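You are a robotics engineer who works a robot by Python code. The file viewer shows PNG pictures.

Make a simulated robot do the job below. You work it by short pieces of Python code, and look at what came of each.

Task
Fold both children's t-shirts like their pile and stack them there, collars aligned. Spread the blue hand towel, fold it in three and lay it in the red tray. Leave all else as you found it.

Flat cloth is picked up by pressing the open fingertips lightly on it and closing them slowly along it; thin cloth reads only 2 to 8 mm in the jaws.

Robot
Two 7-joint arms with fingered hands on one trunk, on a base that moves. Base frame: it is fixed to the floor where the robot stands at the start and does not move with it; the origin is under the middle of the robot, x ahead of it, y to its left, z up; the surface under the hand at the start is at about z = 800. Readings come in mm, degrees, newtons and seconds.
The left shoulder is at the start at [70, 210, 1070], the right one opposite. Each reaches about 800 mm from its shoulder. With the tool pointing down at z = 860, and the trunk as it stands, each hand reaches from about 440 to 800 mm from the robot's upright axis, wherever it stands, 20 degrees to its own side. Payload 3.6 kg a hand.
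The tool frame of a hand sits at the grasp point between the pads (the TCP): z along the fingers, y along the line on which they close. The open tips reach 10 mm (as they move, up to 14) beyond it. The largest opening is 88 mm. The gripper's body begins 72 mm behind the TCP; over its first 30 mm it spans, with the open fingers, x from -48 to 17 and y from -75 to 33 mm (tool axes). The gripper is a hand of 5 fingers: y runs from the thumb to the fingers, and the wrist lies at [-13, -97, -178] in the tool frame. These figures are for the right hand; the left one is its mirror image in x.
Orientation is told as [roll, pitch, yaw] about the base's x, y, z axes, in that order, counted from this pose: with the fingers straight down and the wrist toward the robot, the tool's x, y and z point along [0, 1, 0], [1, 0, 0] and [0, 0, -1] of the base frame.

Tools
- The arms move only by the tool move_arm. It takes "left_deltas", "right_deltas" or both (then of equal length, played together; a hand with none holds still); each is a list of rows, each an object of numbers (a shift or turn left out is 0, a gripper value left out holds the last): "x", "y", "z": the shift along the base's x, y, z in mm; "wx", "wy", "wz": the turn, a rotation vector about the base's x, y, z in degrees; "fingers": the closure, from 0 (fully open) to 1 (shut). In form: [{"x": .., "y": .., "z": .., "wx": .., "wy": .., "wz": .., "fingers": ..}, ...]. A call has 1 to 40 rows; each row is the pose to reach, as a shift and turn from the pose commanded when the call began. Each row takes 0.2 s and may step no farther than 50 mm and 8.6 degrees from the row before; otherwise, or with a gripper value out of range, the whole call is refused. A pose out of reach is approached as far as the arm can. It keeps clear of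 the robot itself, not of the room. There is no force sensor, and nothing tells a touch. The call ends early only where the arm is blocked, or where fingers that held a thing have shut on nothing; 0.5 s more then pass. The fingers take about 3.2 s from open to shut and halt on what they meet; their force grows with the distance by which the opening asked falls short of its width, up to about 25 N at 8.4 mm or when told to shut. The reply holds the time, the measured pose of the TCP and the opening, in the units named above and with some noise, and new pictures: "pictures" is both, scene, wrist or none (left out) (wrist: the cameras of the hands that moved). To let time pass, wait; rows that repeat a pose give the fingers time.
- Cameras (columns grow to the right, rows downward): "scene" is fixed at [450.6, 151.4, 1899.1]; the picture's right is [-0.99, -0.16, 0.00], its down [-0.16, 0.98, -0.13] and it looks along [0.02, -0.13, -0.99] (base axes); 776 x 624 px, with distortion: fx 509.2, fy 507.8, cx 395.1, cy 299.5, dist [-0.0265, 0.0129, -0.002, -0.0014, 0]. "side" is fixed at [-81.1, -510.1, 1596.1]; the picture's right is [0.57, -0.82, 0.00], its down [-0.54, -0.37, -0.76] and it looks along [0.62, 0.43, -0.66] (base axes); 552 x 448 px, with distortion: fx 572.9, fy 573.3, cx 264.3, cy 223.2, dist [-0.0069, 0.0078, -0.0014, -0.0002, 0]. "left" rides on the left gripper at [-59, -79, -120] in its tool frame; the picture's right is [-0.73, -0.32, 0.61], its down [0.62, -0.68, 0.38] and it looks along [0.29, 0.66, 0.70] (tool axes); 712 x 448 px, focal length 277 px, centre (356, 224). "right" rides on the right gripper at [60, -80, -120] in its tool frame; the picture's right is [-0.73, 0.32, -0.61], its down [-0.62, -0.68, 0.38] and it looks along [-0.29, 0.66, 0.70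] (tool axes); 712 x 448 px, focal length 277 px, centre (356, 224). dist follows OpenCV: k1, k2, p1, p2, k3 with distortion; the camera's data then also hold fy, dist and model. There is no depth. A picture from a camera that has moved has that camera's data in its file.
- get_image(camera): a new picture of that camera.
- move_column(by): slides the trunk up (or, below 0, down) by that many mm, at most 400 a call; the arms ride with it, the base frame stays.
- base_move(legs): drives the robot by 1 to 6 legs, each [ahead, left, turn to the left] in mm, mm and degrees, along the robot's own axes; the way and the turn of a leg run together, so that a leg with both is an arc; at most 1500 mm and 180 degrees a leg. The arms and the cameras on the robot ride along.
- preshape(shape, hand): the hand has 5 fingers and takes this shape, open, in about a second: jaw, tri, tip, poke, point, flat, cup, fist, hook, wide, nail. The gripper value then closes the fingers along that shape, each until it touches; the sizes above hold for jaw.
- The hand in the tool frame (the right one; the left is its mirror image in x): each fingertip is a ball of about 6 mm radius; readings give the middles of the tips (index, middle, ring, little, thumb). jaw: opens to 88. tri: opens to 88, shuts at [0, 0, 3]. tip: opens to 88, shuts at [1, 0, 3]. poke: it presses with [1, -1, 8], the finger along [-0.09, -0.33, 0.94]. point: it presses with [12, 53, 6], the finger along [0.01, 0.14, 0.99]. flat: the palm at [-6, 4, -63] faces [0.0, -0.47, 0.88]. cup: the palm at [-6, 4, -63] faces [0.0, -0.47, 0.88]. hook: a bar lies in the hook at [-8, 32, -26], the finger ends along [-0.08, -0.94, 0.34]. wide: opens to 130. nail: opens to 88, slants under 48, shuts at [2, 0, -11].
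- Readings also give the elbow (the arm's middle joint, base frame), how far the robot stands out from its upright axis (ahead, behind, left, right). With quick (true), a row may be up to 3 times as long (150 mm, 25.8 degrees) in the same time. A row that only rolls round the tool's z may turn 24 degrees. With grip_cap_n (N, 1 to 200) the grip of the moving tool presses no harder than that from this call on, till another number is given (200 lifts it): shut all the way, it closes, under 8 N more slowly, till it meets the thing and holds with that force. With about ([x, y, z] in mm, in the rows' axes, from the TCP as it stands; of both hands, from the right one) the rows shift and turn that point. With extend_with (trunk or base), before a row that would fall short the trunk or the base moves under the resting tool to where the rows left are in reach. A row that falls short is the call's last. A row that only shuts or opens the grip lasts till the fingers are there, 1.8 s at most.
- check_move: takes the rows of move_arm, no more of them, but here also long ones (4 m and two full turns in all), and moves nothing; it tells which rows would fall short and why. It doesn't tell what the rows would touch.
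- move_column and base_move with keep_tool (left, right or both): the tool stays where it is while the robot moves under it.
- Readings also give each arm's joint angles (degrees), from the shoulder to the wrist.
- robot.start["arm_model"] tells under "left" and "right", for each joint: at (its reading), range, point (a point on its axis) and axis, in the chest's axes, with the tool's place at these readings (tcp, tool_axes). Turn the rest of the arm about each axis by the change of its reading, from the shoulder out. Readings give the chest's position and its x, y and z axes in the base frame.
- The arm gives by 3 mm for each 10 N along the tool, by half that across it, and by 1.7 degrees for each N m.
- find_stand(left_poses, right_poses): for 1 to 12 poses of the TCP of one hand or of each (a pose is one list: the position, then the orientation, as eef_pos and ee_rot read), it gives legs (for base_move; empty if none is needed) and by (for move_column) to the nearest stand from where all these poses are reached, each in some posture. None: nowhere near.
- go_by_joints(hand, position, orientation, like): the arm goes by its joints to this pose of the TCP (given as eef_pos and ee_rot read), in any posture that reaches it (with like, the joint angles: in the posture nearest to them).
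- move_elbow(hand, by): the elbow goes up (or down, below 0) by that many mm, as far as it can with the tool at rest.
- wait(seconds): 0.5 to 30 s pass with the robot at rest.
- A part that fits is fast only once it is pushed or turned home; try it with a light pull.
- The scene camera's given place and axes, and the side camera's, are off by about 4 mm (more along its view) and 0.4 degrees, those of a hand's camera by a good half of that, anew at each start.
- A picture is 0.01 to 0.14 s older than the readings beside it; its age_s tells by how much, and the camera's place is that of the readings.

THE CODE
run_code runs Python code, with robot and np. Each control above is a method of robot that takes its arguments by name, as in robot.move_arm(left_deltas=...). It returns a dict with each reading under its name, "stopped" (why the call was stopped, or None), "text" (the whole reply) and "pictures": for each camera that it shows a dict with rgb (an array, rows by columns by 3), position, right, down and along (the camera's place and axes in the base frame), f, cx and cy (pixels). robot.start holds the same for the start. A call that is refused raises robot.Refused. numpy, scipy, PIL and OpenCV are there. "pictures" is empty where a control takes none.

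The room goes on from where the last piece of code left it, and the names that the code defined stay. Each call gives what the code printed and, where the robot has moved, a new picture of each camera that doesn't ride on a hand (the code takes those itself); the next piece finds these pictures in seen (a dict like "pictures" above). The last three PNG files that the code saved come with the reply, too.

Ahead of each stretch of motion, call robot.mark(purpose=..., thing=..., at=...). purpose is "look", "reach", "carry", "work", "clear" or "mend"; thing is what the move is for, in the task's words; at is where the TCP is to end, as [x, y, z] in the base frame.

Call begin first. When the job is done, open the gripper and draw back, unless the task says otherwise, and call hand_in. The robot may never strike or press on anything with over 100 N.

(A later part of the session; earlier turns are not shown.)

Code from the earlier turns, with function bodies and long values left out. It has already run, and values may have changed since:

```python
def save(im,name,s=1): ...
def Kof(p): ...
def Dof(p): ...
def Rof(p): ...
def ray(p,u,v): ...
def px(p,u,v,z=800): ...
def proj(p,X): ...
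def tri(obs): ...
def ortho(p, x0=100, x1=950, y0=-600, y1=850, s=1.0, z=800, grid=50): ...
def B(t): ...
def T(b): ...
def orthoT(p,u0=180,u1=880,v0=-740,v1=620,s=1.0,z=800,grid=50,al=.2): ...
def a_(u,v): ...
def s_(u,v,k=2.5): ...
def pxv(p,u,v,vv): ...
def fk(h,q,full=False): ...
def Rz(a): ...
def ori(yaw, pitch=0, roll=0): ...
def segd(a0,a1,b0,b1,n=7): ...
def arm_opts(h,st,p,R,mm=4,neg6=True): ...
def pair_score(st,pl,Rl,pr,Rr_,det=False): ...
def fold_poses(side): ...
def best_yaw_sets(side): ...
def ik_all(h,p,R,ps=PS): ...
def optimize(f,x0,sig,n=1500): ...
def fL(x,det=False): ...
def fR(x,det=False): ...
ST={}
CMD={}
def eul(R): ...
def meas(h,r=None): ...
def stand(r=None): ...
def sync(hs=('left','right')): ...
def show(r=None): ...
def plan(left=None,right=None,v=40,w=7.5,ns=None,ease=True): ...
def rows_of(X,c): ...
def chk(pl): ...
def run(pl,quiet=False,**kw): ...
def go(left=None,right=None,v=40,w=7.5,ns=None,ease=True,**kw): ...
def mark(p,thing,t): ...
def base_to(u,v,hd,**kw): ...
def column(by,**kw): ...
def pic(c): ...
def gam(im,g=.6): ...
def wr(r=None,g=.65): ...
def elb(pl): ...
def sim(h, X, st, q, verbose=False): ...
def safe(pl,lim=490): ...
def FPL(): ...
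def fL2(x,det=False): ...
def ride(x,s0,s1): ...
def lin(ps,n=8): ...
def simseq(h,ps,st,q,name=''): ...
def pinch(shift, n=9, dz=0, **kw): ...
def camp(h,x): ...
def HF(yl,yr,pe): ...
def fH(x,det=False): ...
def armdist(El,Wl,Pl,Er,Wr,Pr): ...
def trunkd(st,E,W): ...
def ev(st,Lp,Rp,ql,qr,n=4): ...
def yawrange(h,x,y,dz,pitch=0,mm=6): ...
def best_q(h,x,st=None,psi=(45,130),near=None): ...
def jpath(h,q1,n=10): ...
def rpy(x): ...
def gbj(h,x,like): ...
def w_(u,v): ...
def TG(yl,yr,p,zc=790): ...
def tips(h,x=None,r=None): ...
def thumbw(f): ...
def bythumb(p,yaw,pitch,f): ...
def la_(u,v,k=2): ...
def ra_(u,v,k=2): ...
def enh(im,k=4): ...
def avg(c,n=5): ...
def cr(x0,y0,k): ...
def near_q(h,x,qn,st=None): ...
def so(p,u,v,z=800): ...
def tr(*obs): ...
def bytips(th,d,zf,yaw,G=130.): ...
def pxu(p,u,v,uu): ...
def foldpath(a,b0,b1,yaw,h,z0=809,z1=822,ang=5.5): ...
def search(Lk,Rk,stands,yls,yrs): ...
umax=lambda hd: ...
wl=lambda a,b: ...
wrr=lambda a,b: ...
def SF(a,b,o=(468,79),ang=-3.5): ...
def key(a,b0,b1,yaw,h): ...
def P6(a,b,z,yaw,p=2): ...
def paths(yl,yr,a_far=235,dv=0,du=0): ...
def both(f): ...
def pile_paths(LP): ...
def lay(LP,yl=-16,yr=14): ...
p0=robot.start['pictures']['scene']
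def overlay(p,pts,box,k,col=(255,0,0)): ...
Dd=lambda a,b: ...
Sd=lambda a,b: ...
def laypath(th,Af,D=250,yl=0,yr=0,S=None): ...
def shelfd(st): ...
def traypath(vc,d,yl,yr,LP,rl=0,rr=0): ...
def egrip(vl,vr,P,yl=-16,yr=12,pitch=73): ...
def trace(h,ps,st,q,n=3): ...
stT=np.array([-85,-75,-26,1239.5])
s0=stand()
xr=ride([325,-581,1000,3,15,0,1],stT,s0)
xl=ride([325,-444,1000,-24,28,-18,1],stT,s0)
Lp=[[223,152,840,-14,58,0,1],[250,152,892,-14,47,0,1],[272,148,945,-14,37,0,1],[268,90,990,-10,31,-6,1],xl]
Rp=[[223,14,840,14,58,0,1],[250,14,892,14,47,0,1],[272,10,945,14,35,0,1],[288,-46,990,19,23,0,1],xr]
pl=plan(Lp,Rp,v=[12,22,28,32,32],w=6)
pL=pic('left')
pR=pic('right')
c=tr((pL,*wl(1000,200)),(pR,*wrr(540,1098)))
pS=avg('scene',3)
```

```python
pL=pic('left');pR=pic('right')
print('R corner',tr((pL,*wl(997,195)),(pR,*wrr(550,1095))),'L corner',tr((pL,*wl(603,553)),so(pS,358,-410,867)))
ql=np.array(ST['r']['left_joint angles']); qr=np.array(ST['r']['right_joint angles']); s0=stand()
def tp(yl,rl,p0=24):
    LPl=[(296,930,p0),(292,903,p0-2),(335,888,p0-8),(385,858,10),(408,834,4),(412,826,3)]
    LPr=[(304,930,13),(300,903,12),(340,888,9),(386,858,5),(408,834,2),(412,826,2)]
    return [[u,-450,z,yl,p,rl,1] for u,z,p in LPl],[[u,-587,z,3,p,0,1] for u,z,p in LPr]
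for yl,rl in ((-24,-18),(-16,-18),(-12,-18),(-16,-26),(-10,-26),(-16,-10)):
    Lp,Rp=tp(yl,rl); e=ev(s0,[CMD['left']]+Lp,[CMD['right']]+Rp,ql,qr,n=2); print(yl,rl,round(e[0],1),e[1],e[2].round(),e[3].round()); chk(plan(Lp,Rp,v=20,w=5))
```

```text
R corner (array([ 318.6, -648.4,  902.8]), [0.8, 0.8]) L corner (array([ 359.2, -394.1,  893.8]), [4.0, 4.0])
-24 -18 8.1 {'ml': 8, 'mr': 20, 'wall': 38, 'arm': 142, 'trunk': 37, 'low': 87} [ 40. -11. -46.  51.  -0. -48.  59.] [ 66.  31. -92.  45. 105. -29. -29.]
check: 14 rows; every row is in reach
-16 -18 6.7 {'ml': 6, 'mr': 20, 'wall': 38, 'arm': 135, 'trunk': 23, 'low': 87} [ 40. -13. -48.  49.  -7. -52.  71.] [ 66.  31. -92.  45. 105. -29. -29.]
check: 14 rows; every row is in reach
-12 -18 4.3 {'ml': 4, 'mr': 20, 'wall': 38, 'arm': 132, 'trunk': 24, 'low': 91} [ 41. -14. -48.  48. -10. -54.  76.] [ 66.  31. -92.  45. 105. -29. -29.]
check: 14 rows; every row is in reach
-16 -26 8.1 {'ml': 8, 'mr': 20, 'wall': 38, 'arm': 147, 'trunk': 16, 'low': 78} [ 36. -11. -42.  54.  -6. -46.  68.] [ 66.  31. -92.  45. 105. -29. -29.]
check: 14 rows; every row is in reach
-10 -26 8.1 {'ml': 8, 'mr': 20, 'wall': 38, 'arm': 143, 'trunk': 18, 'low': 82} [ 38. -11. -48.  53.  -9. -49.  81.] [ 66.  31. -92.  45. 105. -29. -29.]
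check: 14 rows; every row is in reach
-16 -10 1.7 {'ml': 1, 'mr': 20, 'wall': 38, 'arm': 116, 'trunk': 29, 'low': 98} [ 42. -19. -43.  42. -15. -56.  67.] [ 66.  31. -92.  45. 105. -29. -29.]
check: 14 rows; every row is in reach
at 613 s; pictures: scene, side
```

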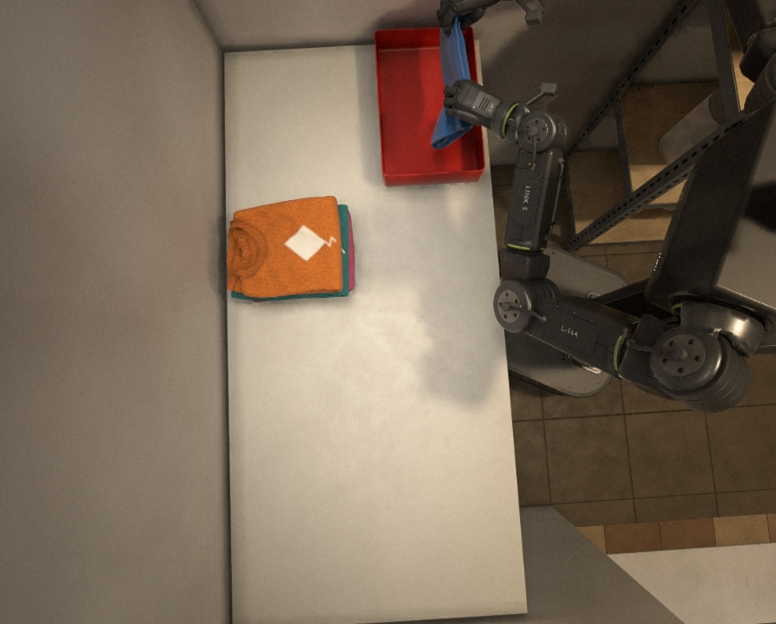

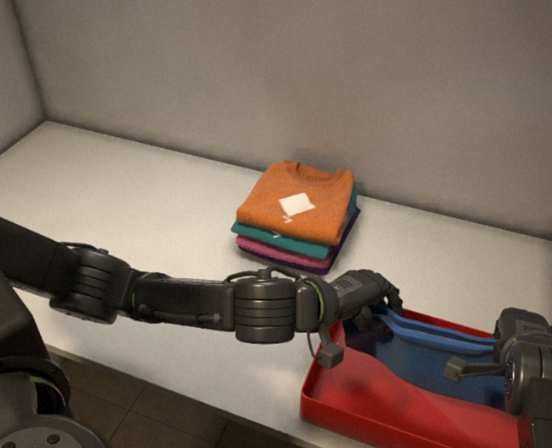

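```python
Lp,Rp=tp(-13,-20)
pl=plan(Lp,Rp,v=[24,14,16,16,14,8],w=5)
if safe(pl):
    mark('carry','blue hand towel',[412,-518,826])
    r=run(pl,pictures='wrist')
pS=avg('scene',3); pD=avg('side',3); wr(); save(orthoT(pS,u0=200,u1=560,v0=-740,v1=-300,z=815,s=2.2),'b.png')
```

```text
left margin 6.0 elbow v -89.0 -47.0 z 977.0 wrist u/v 326.0 -355.0 -324.0 q [ 38. -14. -43.  50. -12. -52.  72.]
right margin 20.0 elbow v -595.0 -523.0 z 1117.0 wrist u/v 310.0 -607.0 -605.0 q [ 63.  31. -85.  45.  98. -31. -28.]
check: 17 rows; every row is in reach
t 616.7 stopped None stand [ -76.5  -74.9  -26.4 1239.3]
  left [ 411.6 -449.4  826.6  -12.9    3.   -19.8] err [-0.4  0.6  0.6] gap 3.7 q [ 55  -4 -83  54  14 -54  98] elb [ 280.  -75. 1067.]
  right [ 411.9 -586.1  826.8    3.     2.1   -0.2] err [-0.1  0.9  0.8] gap 9.0 q [ 63  34 -86  50  94 -30 -22] elb [  47. -534. 1120.]
at 618 s; pictures: scene, side, w.png, b.png
```

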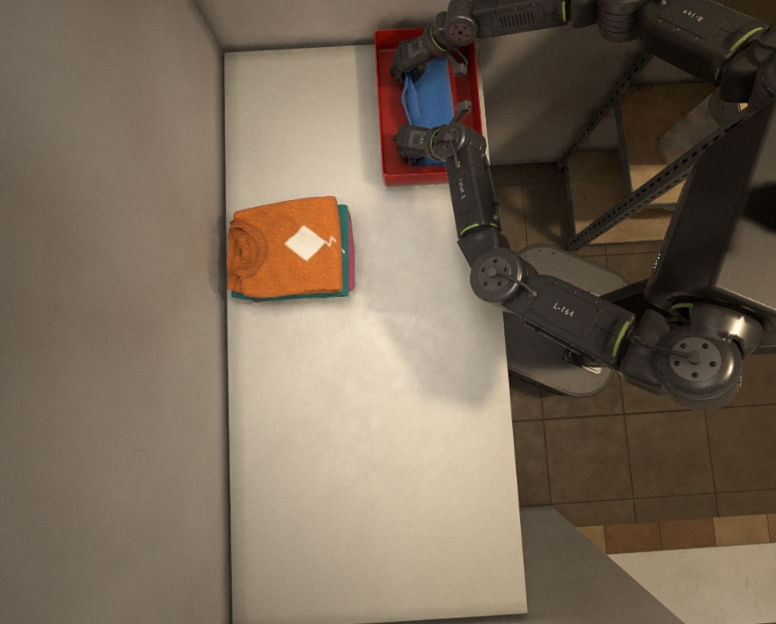

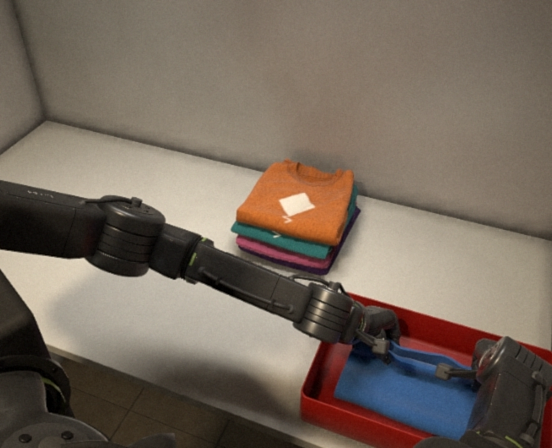

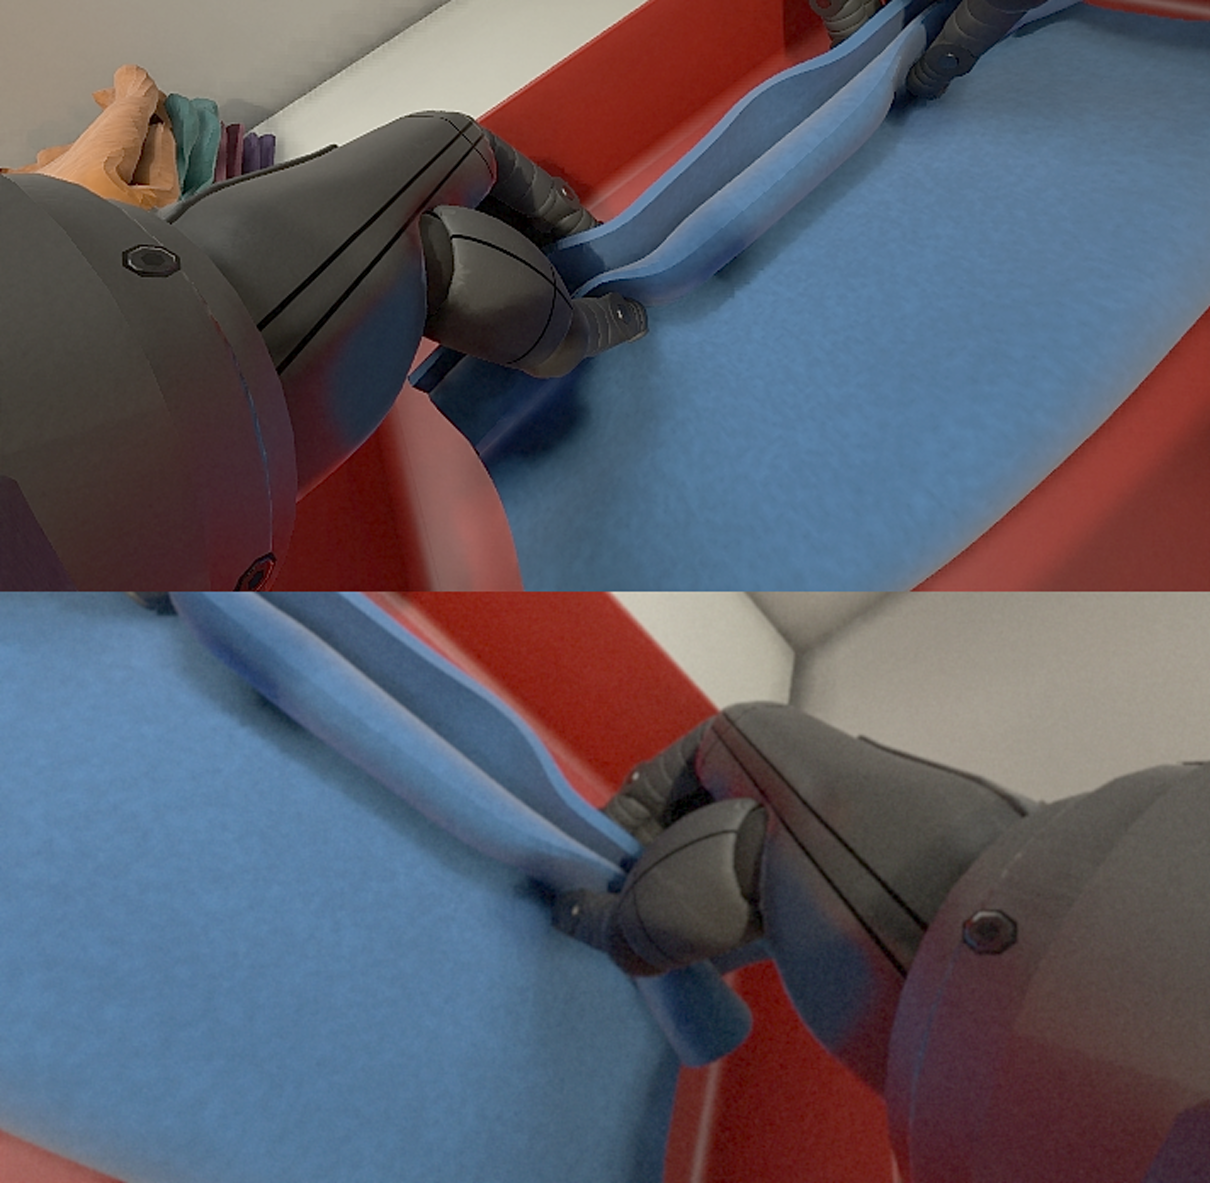

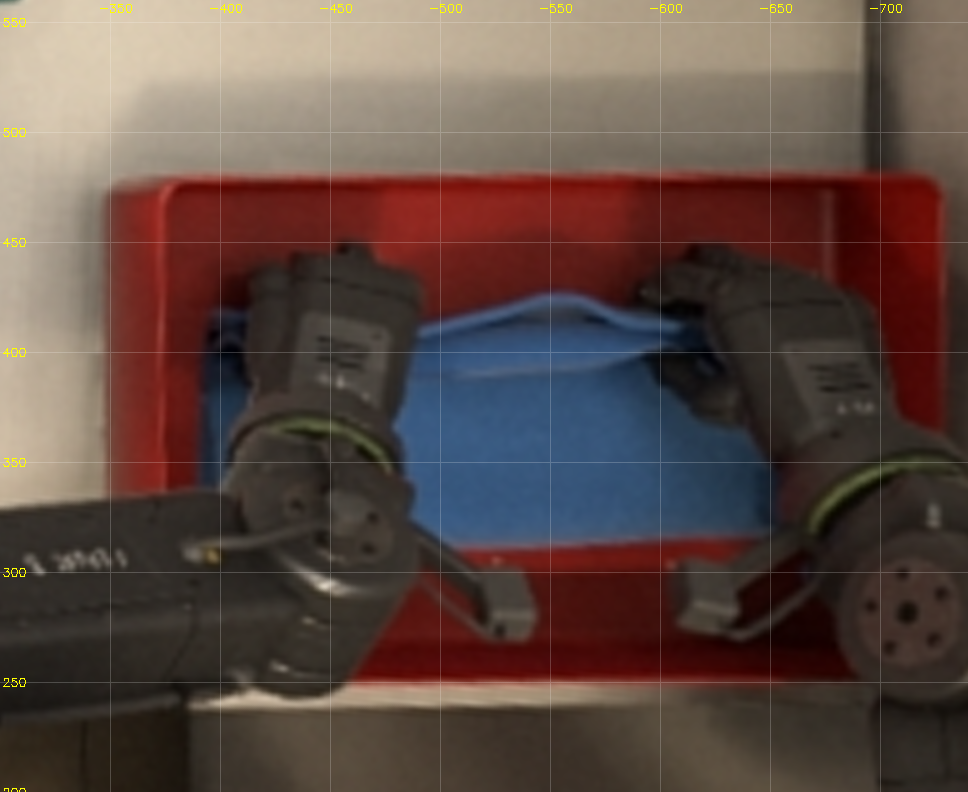

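```python
P=[(418,828,5,.87),(427,834,9,.77),(436,846,12,.77),(438,895,14,.77)]
Lp=[[u,-450,z,-13,p,-20,f] for u,z,p,f in P]; Rp=[[u,-587,z,3,p,0,f] for u,z,p,f in P]
pl=plan(Lp,Rp,v=[6,7,9,22],w=4)
if safe(pl):
    mark('clear','blue hand towel',[438,-518,895])
    r=run(pl,pictures='wrist')
pS=avg('scene',3); pD=avg('side',3); wr(); save(orthoT(pS,u0=200,u1=560,v0=-740,v1=-300,z=815,s=2.2),'b.png')
```

```text
left margin 17.0 elbow v -81.0 -62.0 z 1069.0 wrist u/v 327.0 -355.0 -349.0 q [ 58.  -1. -82.  63.   6. -59. 100.]
right margin 20.0 elbow v -547.0 -523.0 z 1114.0 wrist u/v 309.0 -607.0 -605.0 q [ 67.  38. -85.  57.  99. -23. -24.]
check: 9 rows; every row is in reach
t 620.0 stopped None stand [ -76.5  -74.9  -26.4 1239.5]
  left [ 437.6 -449.5  895.3  -13.    13.9  -20. ] err [-0.4  0.5  0.3] gap 28.4 q [ 59   1 -84  66   6 -61 102] elb [ 306.  -58. 1085.]
  right [ 438.2 -586.6  895.4    3.    13.9    0.2] err [0.2 0.4 0.4] gap 29.5 q [ 65  40 -82  61  92 -24 -19] elb [  25. -553. 1135.]
at 620 s; pictures: scene, side, w.png, b.png
```

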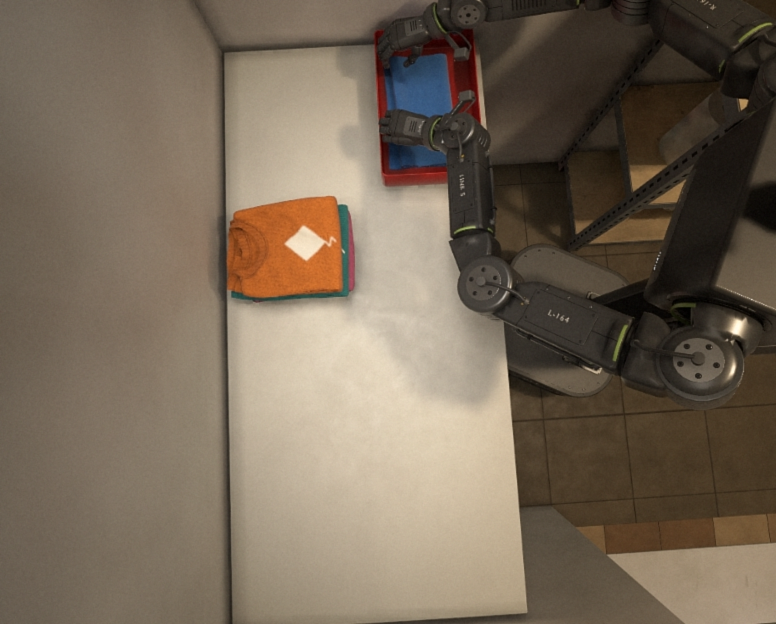

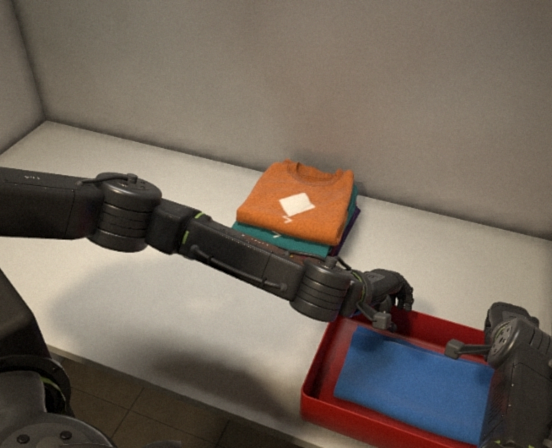

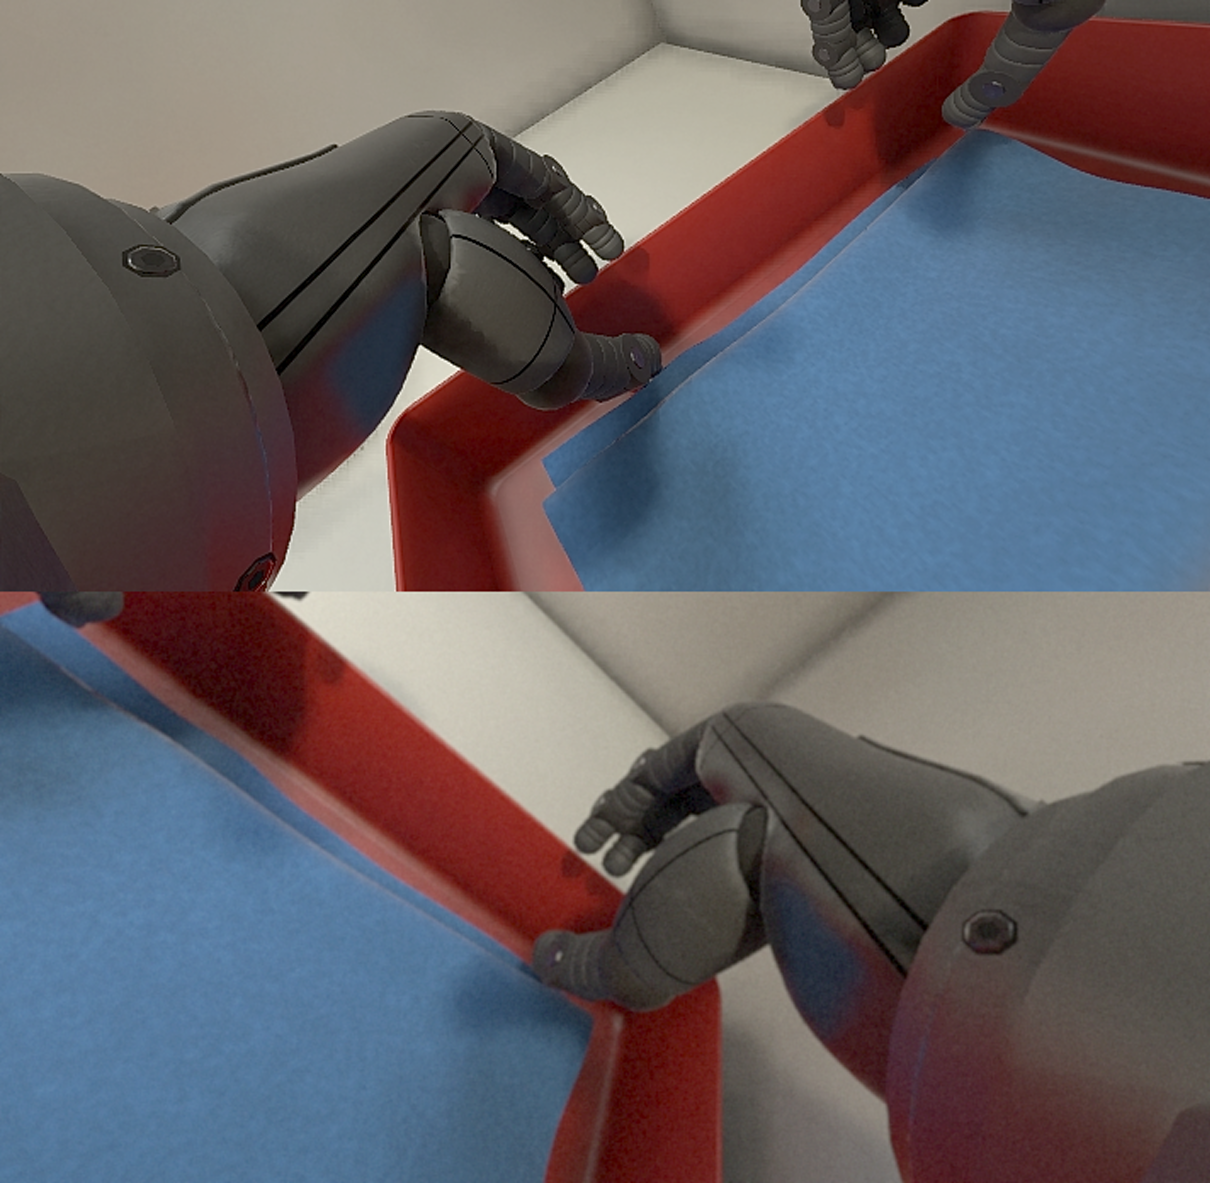

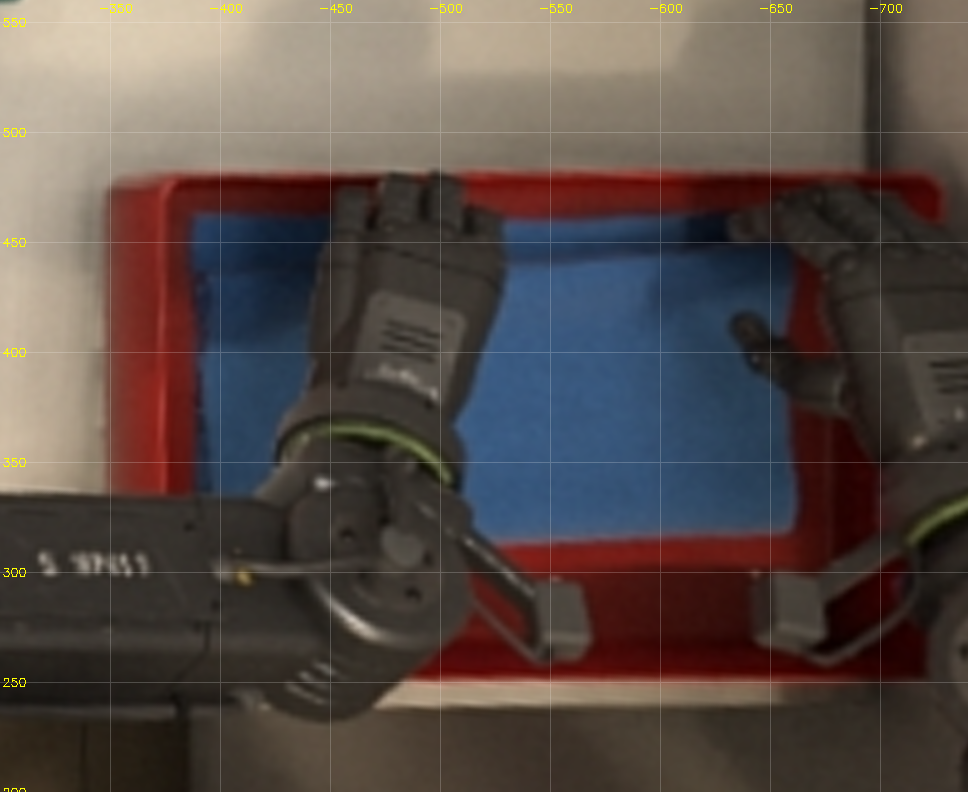

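```python
Lp=[[425,-440,960,-20,22,-16,.55],[330,-370,1030,-35,40,-8,.2],[265,-300,1050,-42,48,0,0]]
Rp=[[425,-585,960,3,20,0,.55],[330,-560,1030,2,34,0,.2],[262,-520,1050,0,44,0,0]]
pl=plan(Lp,Rp,v=[30,36,30],w=6)
for h in pl:
    s=sim(h,pl[h],stand(),ST['r'][h+'_joint angles']); print(h,'trunk',trunkd(stand(),s[1],s[3]).round(),'elb u',s[1][:,0].min().round())
safe(pl)
```

```text
left trunk 22.0 elb u 212.0
right trunk 220.0 elb u -223.0
left margin 0.0 elbow v -60.0 87.0 z 962.0 wrist u/v 323.0 -348.0 -159.0 q [ 21.  17. -69. 134. -44. -76.  55.]
right margin 18.0 elbow v -589.0 -548.0 z 1121.0 wrist u/v 300.0 -607.0 -533.0 q [ -8.  69.  -8. 126.  21. -13.  44.]
check: 14 rows; every row is in reach
at 620 s; pictures: scene, side
```

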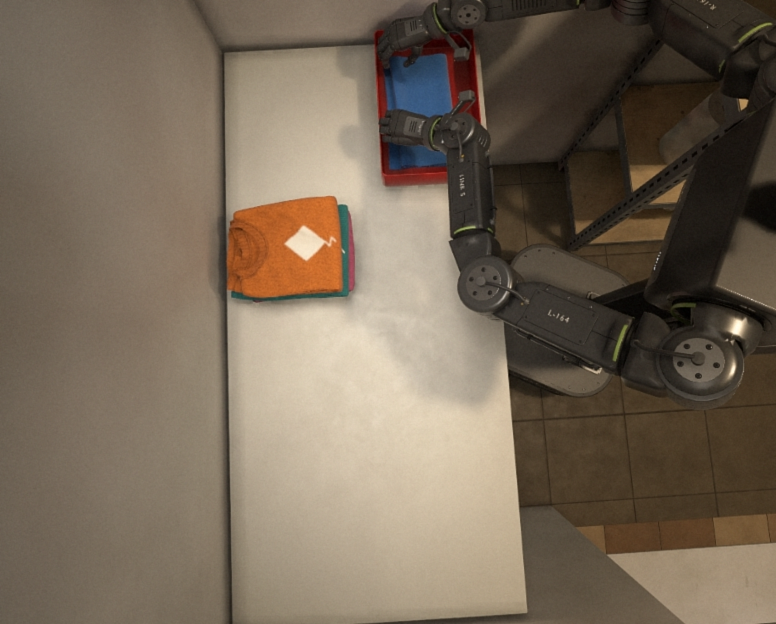

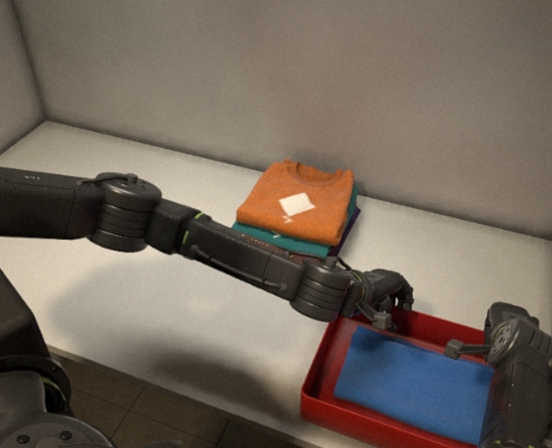

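```python
pL=avg('left',2);pR=avg('right',4);pD=avg('side',6); pS=avg('scene',6)
print('flap edge',[T(px(pL,*wl(*q),809)).round() for q in [(543,458),(665,368),(790,280),(900,185)]])
print('flap edge R',[T(px(pR,*wrr(*q),809)).round() for q in [(90,640),(250,770),(400,885),(520,955)]])
print('crease',[T(px(pL,*wl(*q),820)).round() for q in [(543,503),(660,402),(790,297),(905,187),(975,130)]])
print('crease R',[T(px(pR,*wrr(*q),820)).round() for q in [(60,665),(250,805),(400,900),(520,975),(593,1020)]])
save(orthoT(pD,u0=230,u1=520,v0=-720,v1=-330,z=818,s=2.5),'a.png')
save(gam(pL['rgb']),'b.png',1.7)
```

```text
flap edge [array([ 468., -385.,  809.]), array([ 467., -455.,  809.]), array([ 463., -531.,  809.]), array([ 468., -613.,  809.])]
flap edge R [array([ 464., -400.,  809.]), array([ 460., -469.,  809.]), array([ 458., -543.,  809.]), array([ 466., -607.,  809.])]
crease [array([ 444., -381.,  820.]), array([ 447., -443.,  820.]), array([ 448., -519.,  820.]), array([ 457., -603.,  820.]), array([ 458., -656.,  820.])]
crease R [array([ 441., -414.,  820.]), array([ 440., -484.,  820.]), array([ 445., -546.,  820.]), array([ 450., -606.,  820.]), array([ 453., -649.,  820.])]
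at 620 s; pictures: a.png, b.png
```

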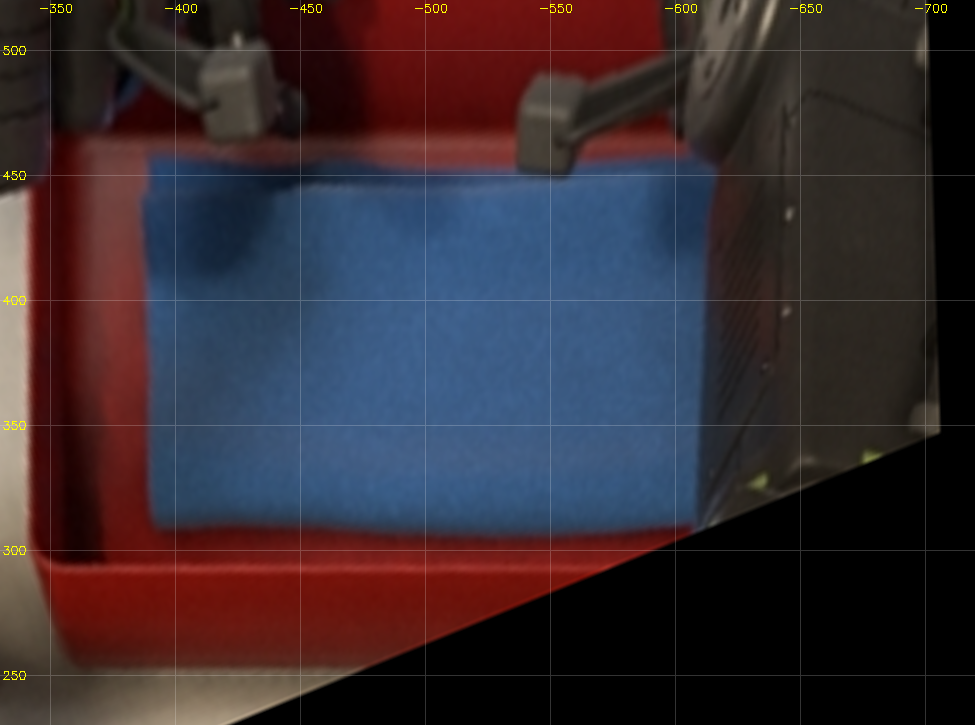

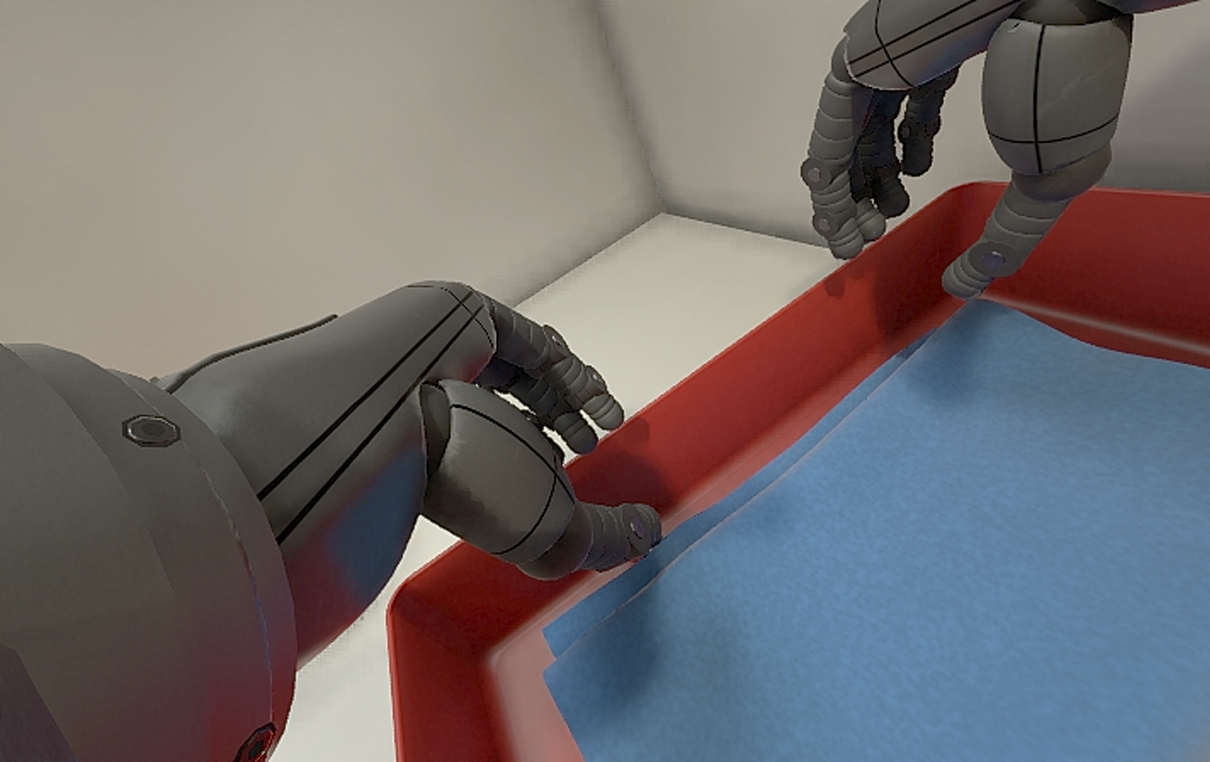

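```python
Lp=[[432,-447,945,-17,20,-17,.6],[405,-420,1020,-28,30,-10,0]]
Rp=[[432,-586,945,3,17,0,.6],[415,-575,1020,2,24,0,0]]
pl=plan(Lp,Rp,v=[26,30],w=6)
for h in pl:
    s=sim(h,pl[h],stand(),ST['r'][h+'_joint angles']); print(h,'trunk',trunkd(stand(),s[1],s[3]).round(),'elb u',s[1][:,0].min().round())
if safe(pl):
    mark('clear','blue hand towel',[330,-110,1020])
    r=run(pl)
    r=base_to(-300,60,0)
pS=avg('scene',5); pD=avg('side',5)
save(orthoT(pS,u0=220,u1=860,v0=-740,v1=-40,z=850,s=1.7),'a.png'); save(gam(pD['rgb'][130:448,200:552],.8),'b.png',3.4)
```

```text
left trunk 154.0 elb u 301.0
right trunk 234.0 elb u -37.0
left margin 7.0 elbow v -60.0 -16.0 z 1084.0 wrist u/v 322.0 -348.0 -302.0 q [ 62.  10. -79.  94.  -2. -74.  85.]
right margin 29.0 elbow v -584.0 -548.0 z 1131.0 wrist u/v 299.0 -607.0 -593.0 q [ 69.  53. -76.  84.  74. -25.   4.]
check: 14 rows; every row is in reach
t 623.3 stopped None stand [ -76.5  -74.9  -26.4 1239. ]
  left [ 404.6 -419.3 1020.8  -27.9   29.9  -10. ] err [-0.4  0.7  0.8] gap 128.9 q [ 69  11 -87  97   2 -76  92] elb [ 350.  -17. 1129.]
  right [ 415.1 -574.8 1020.7    1.8   24.1    0.2] err [0.1 0.2 0.7] gap 128.0 q [ 74  55 -84  87  72 -22  11] elb [ -38. -591. 1188.]
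t 625.9 stopped None stand [-299.    57.1   -0.2 1239. ]
  left [ 284.2  -36.4 1020.3   -1.9   29.8  -10. ] err [0. 0. 0.] gap 129.6 q [ 69  11 -87  96   2 -76  92] elb [  58.  302. 1129.]
  right [ 361.5 -171.2 1020.    27.8   24.     0.2] err [0. 0. 0.] gap 129.4 q [ 74  55 -84  87  72 -22  11] elb [ -38. -384. 1188.]
at 626 s; pictures: scene, side, a.png, b.png
```

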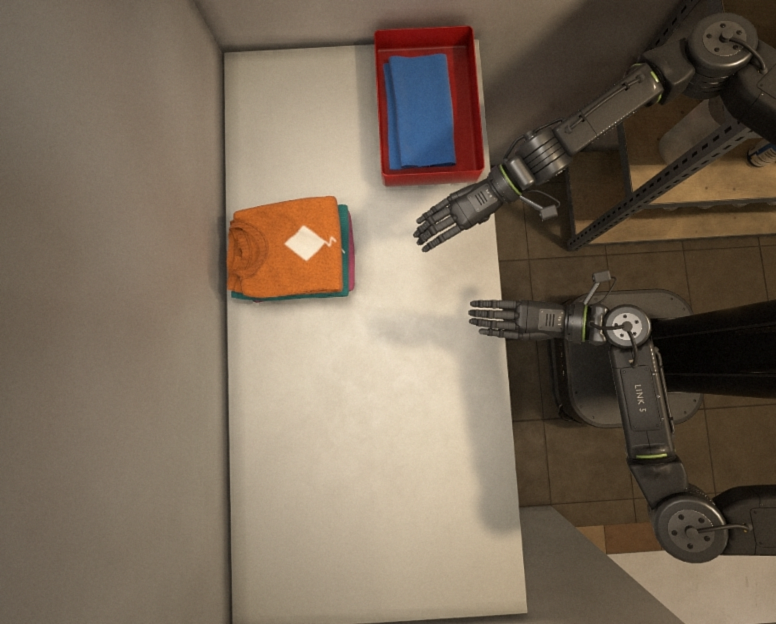

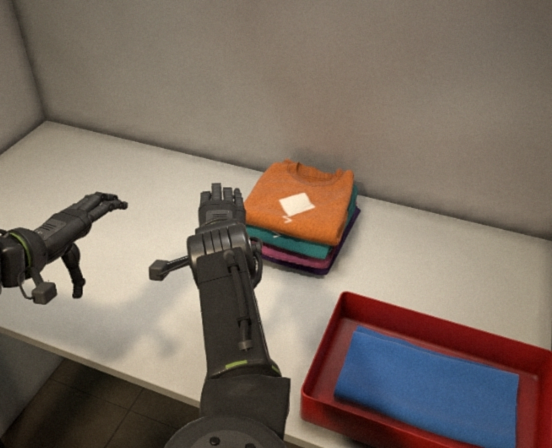

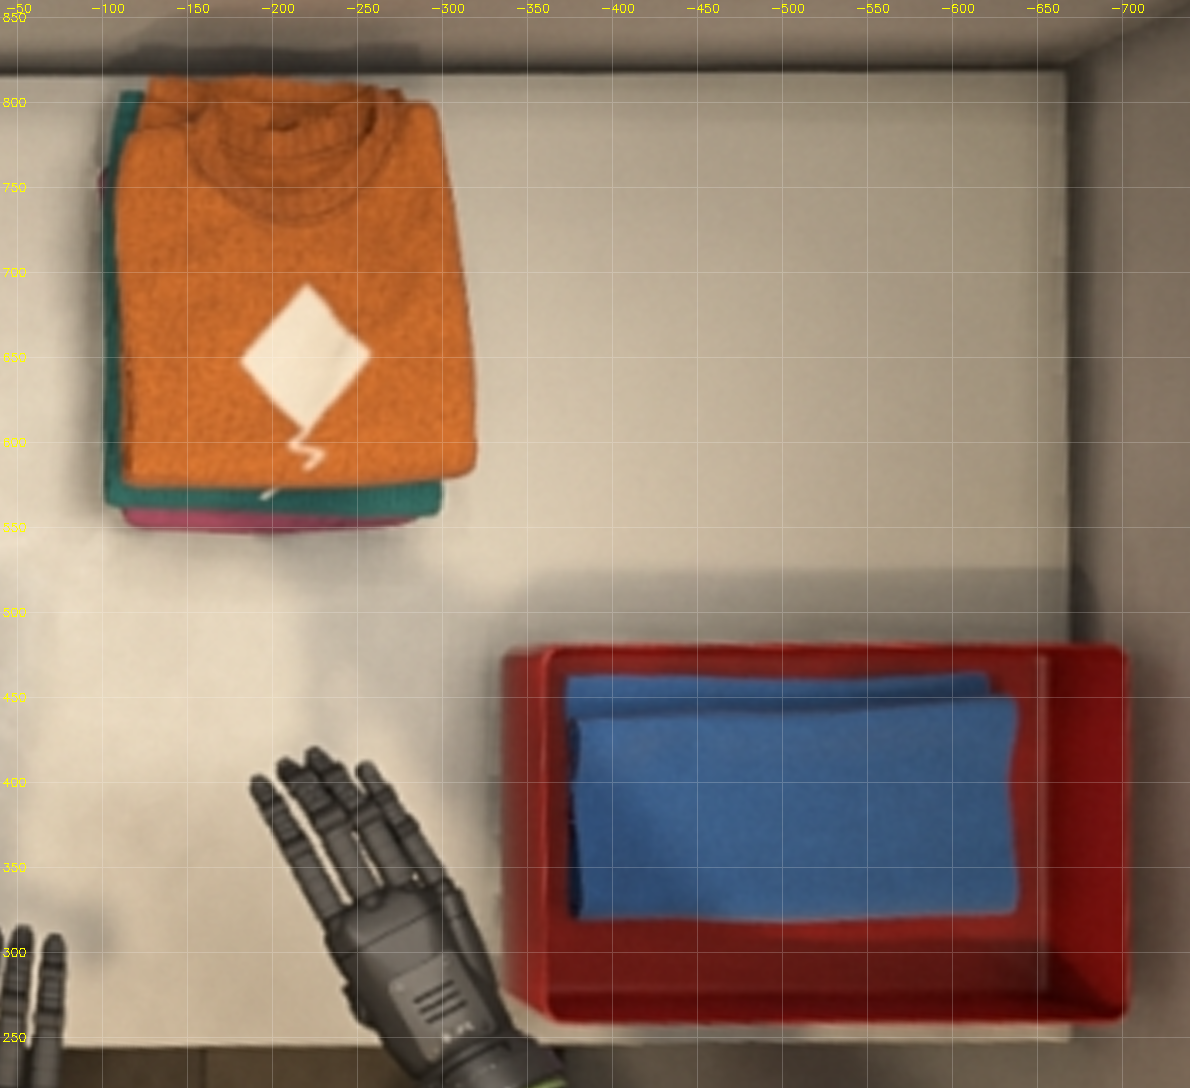

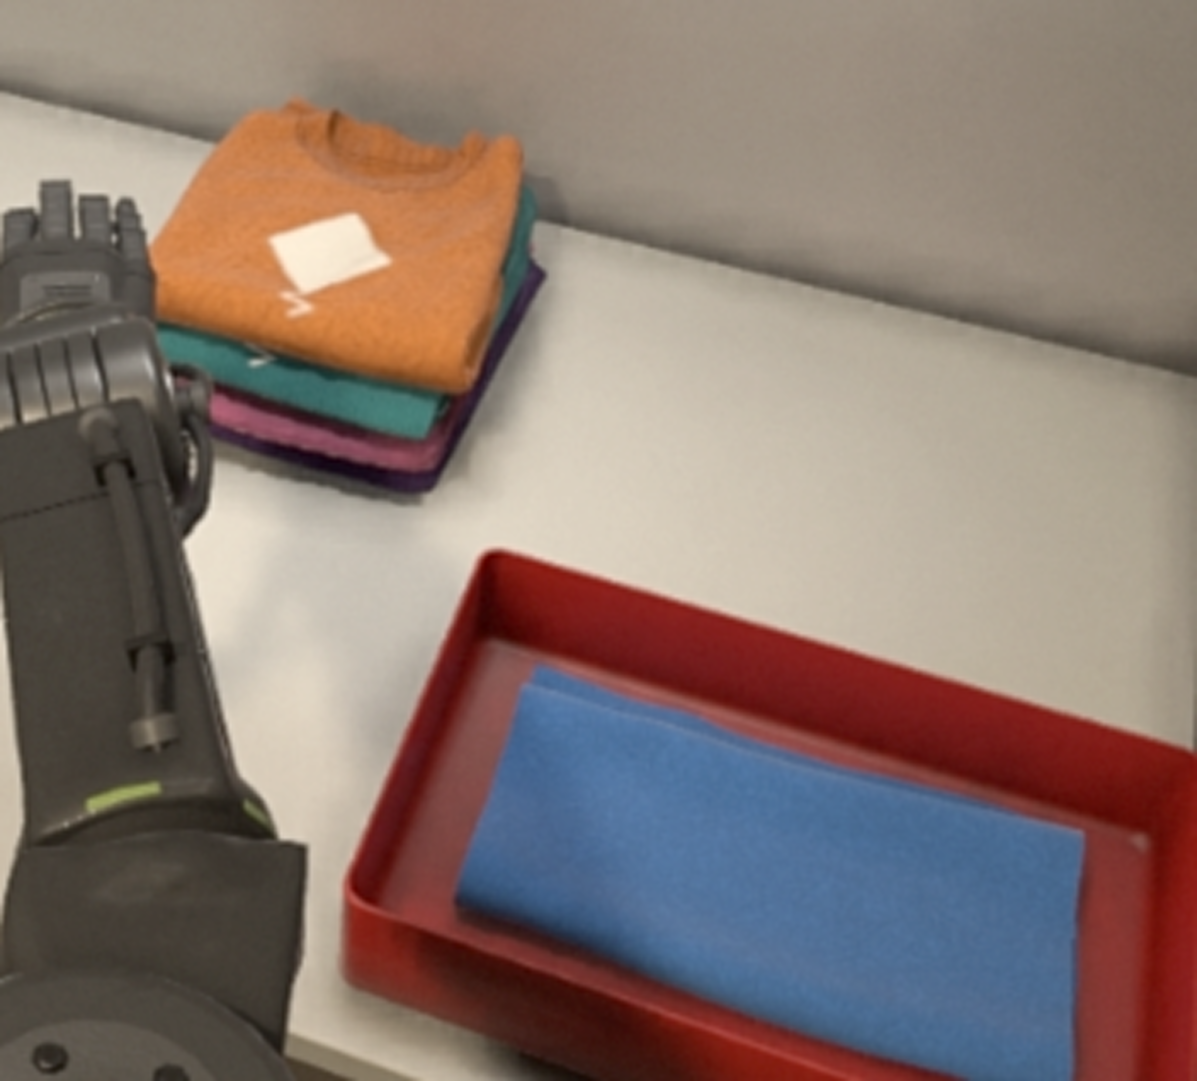

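```python
save(np.hstack([gam(p0['rgb']),gam(pS['rgb'])]),'a.png',1.15)
a=orthoT(p0,u0=220,u1=520,v0=-740,v1=-300,z=867,s=1.6); b=orthoT(pS,u0=220,u1=520,v0=-740,v1=-300,z=867,s=1.6); save(np.hstack([a,b]),'b.png')
```

```text
at 626 s; pictures: a.png, b.png
```

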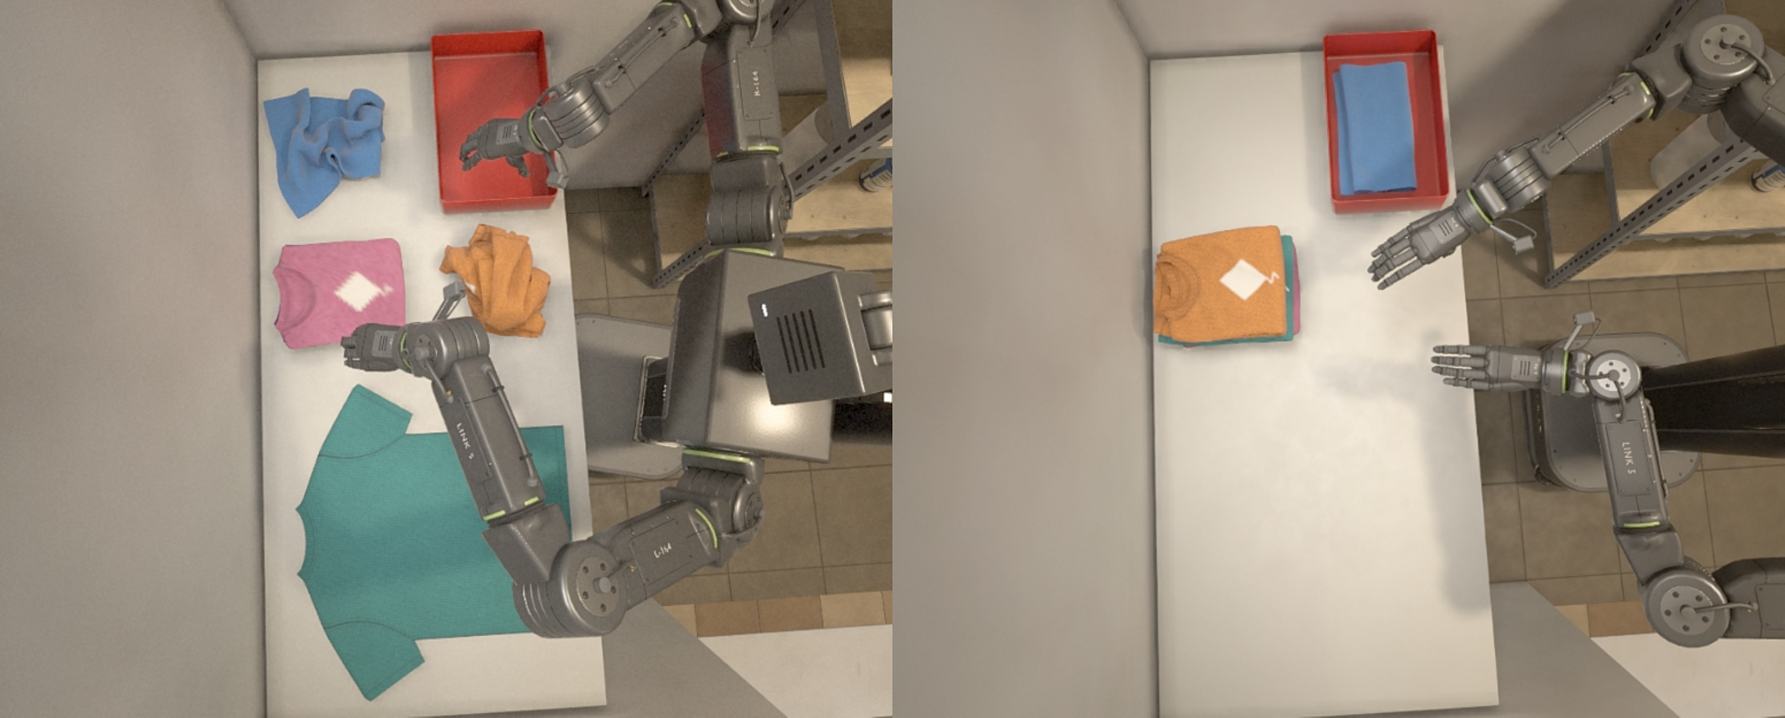

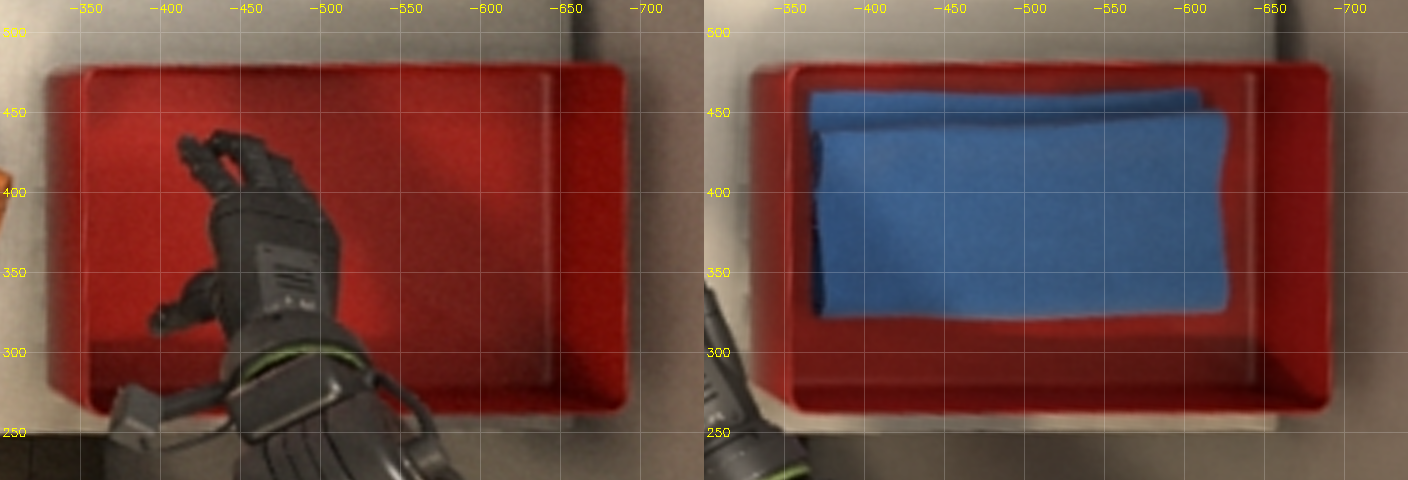

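Request:
hand_in()

```text
Handed in.
```

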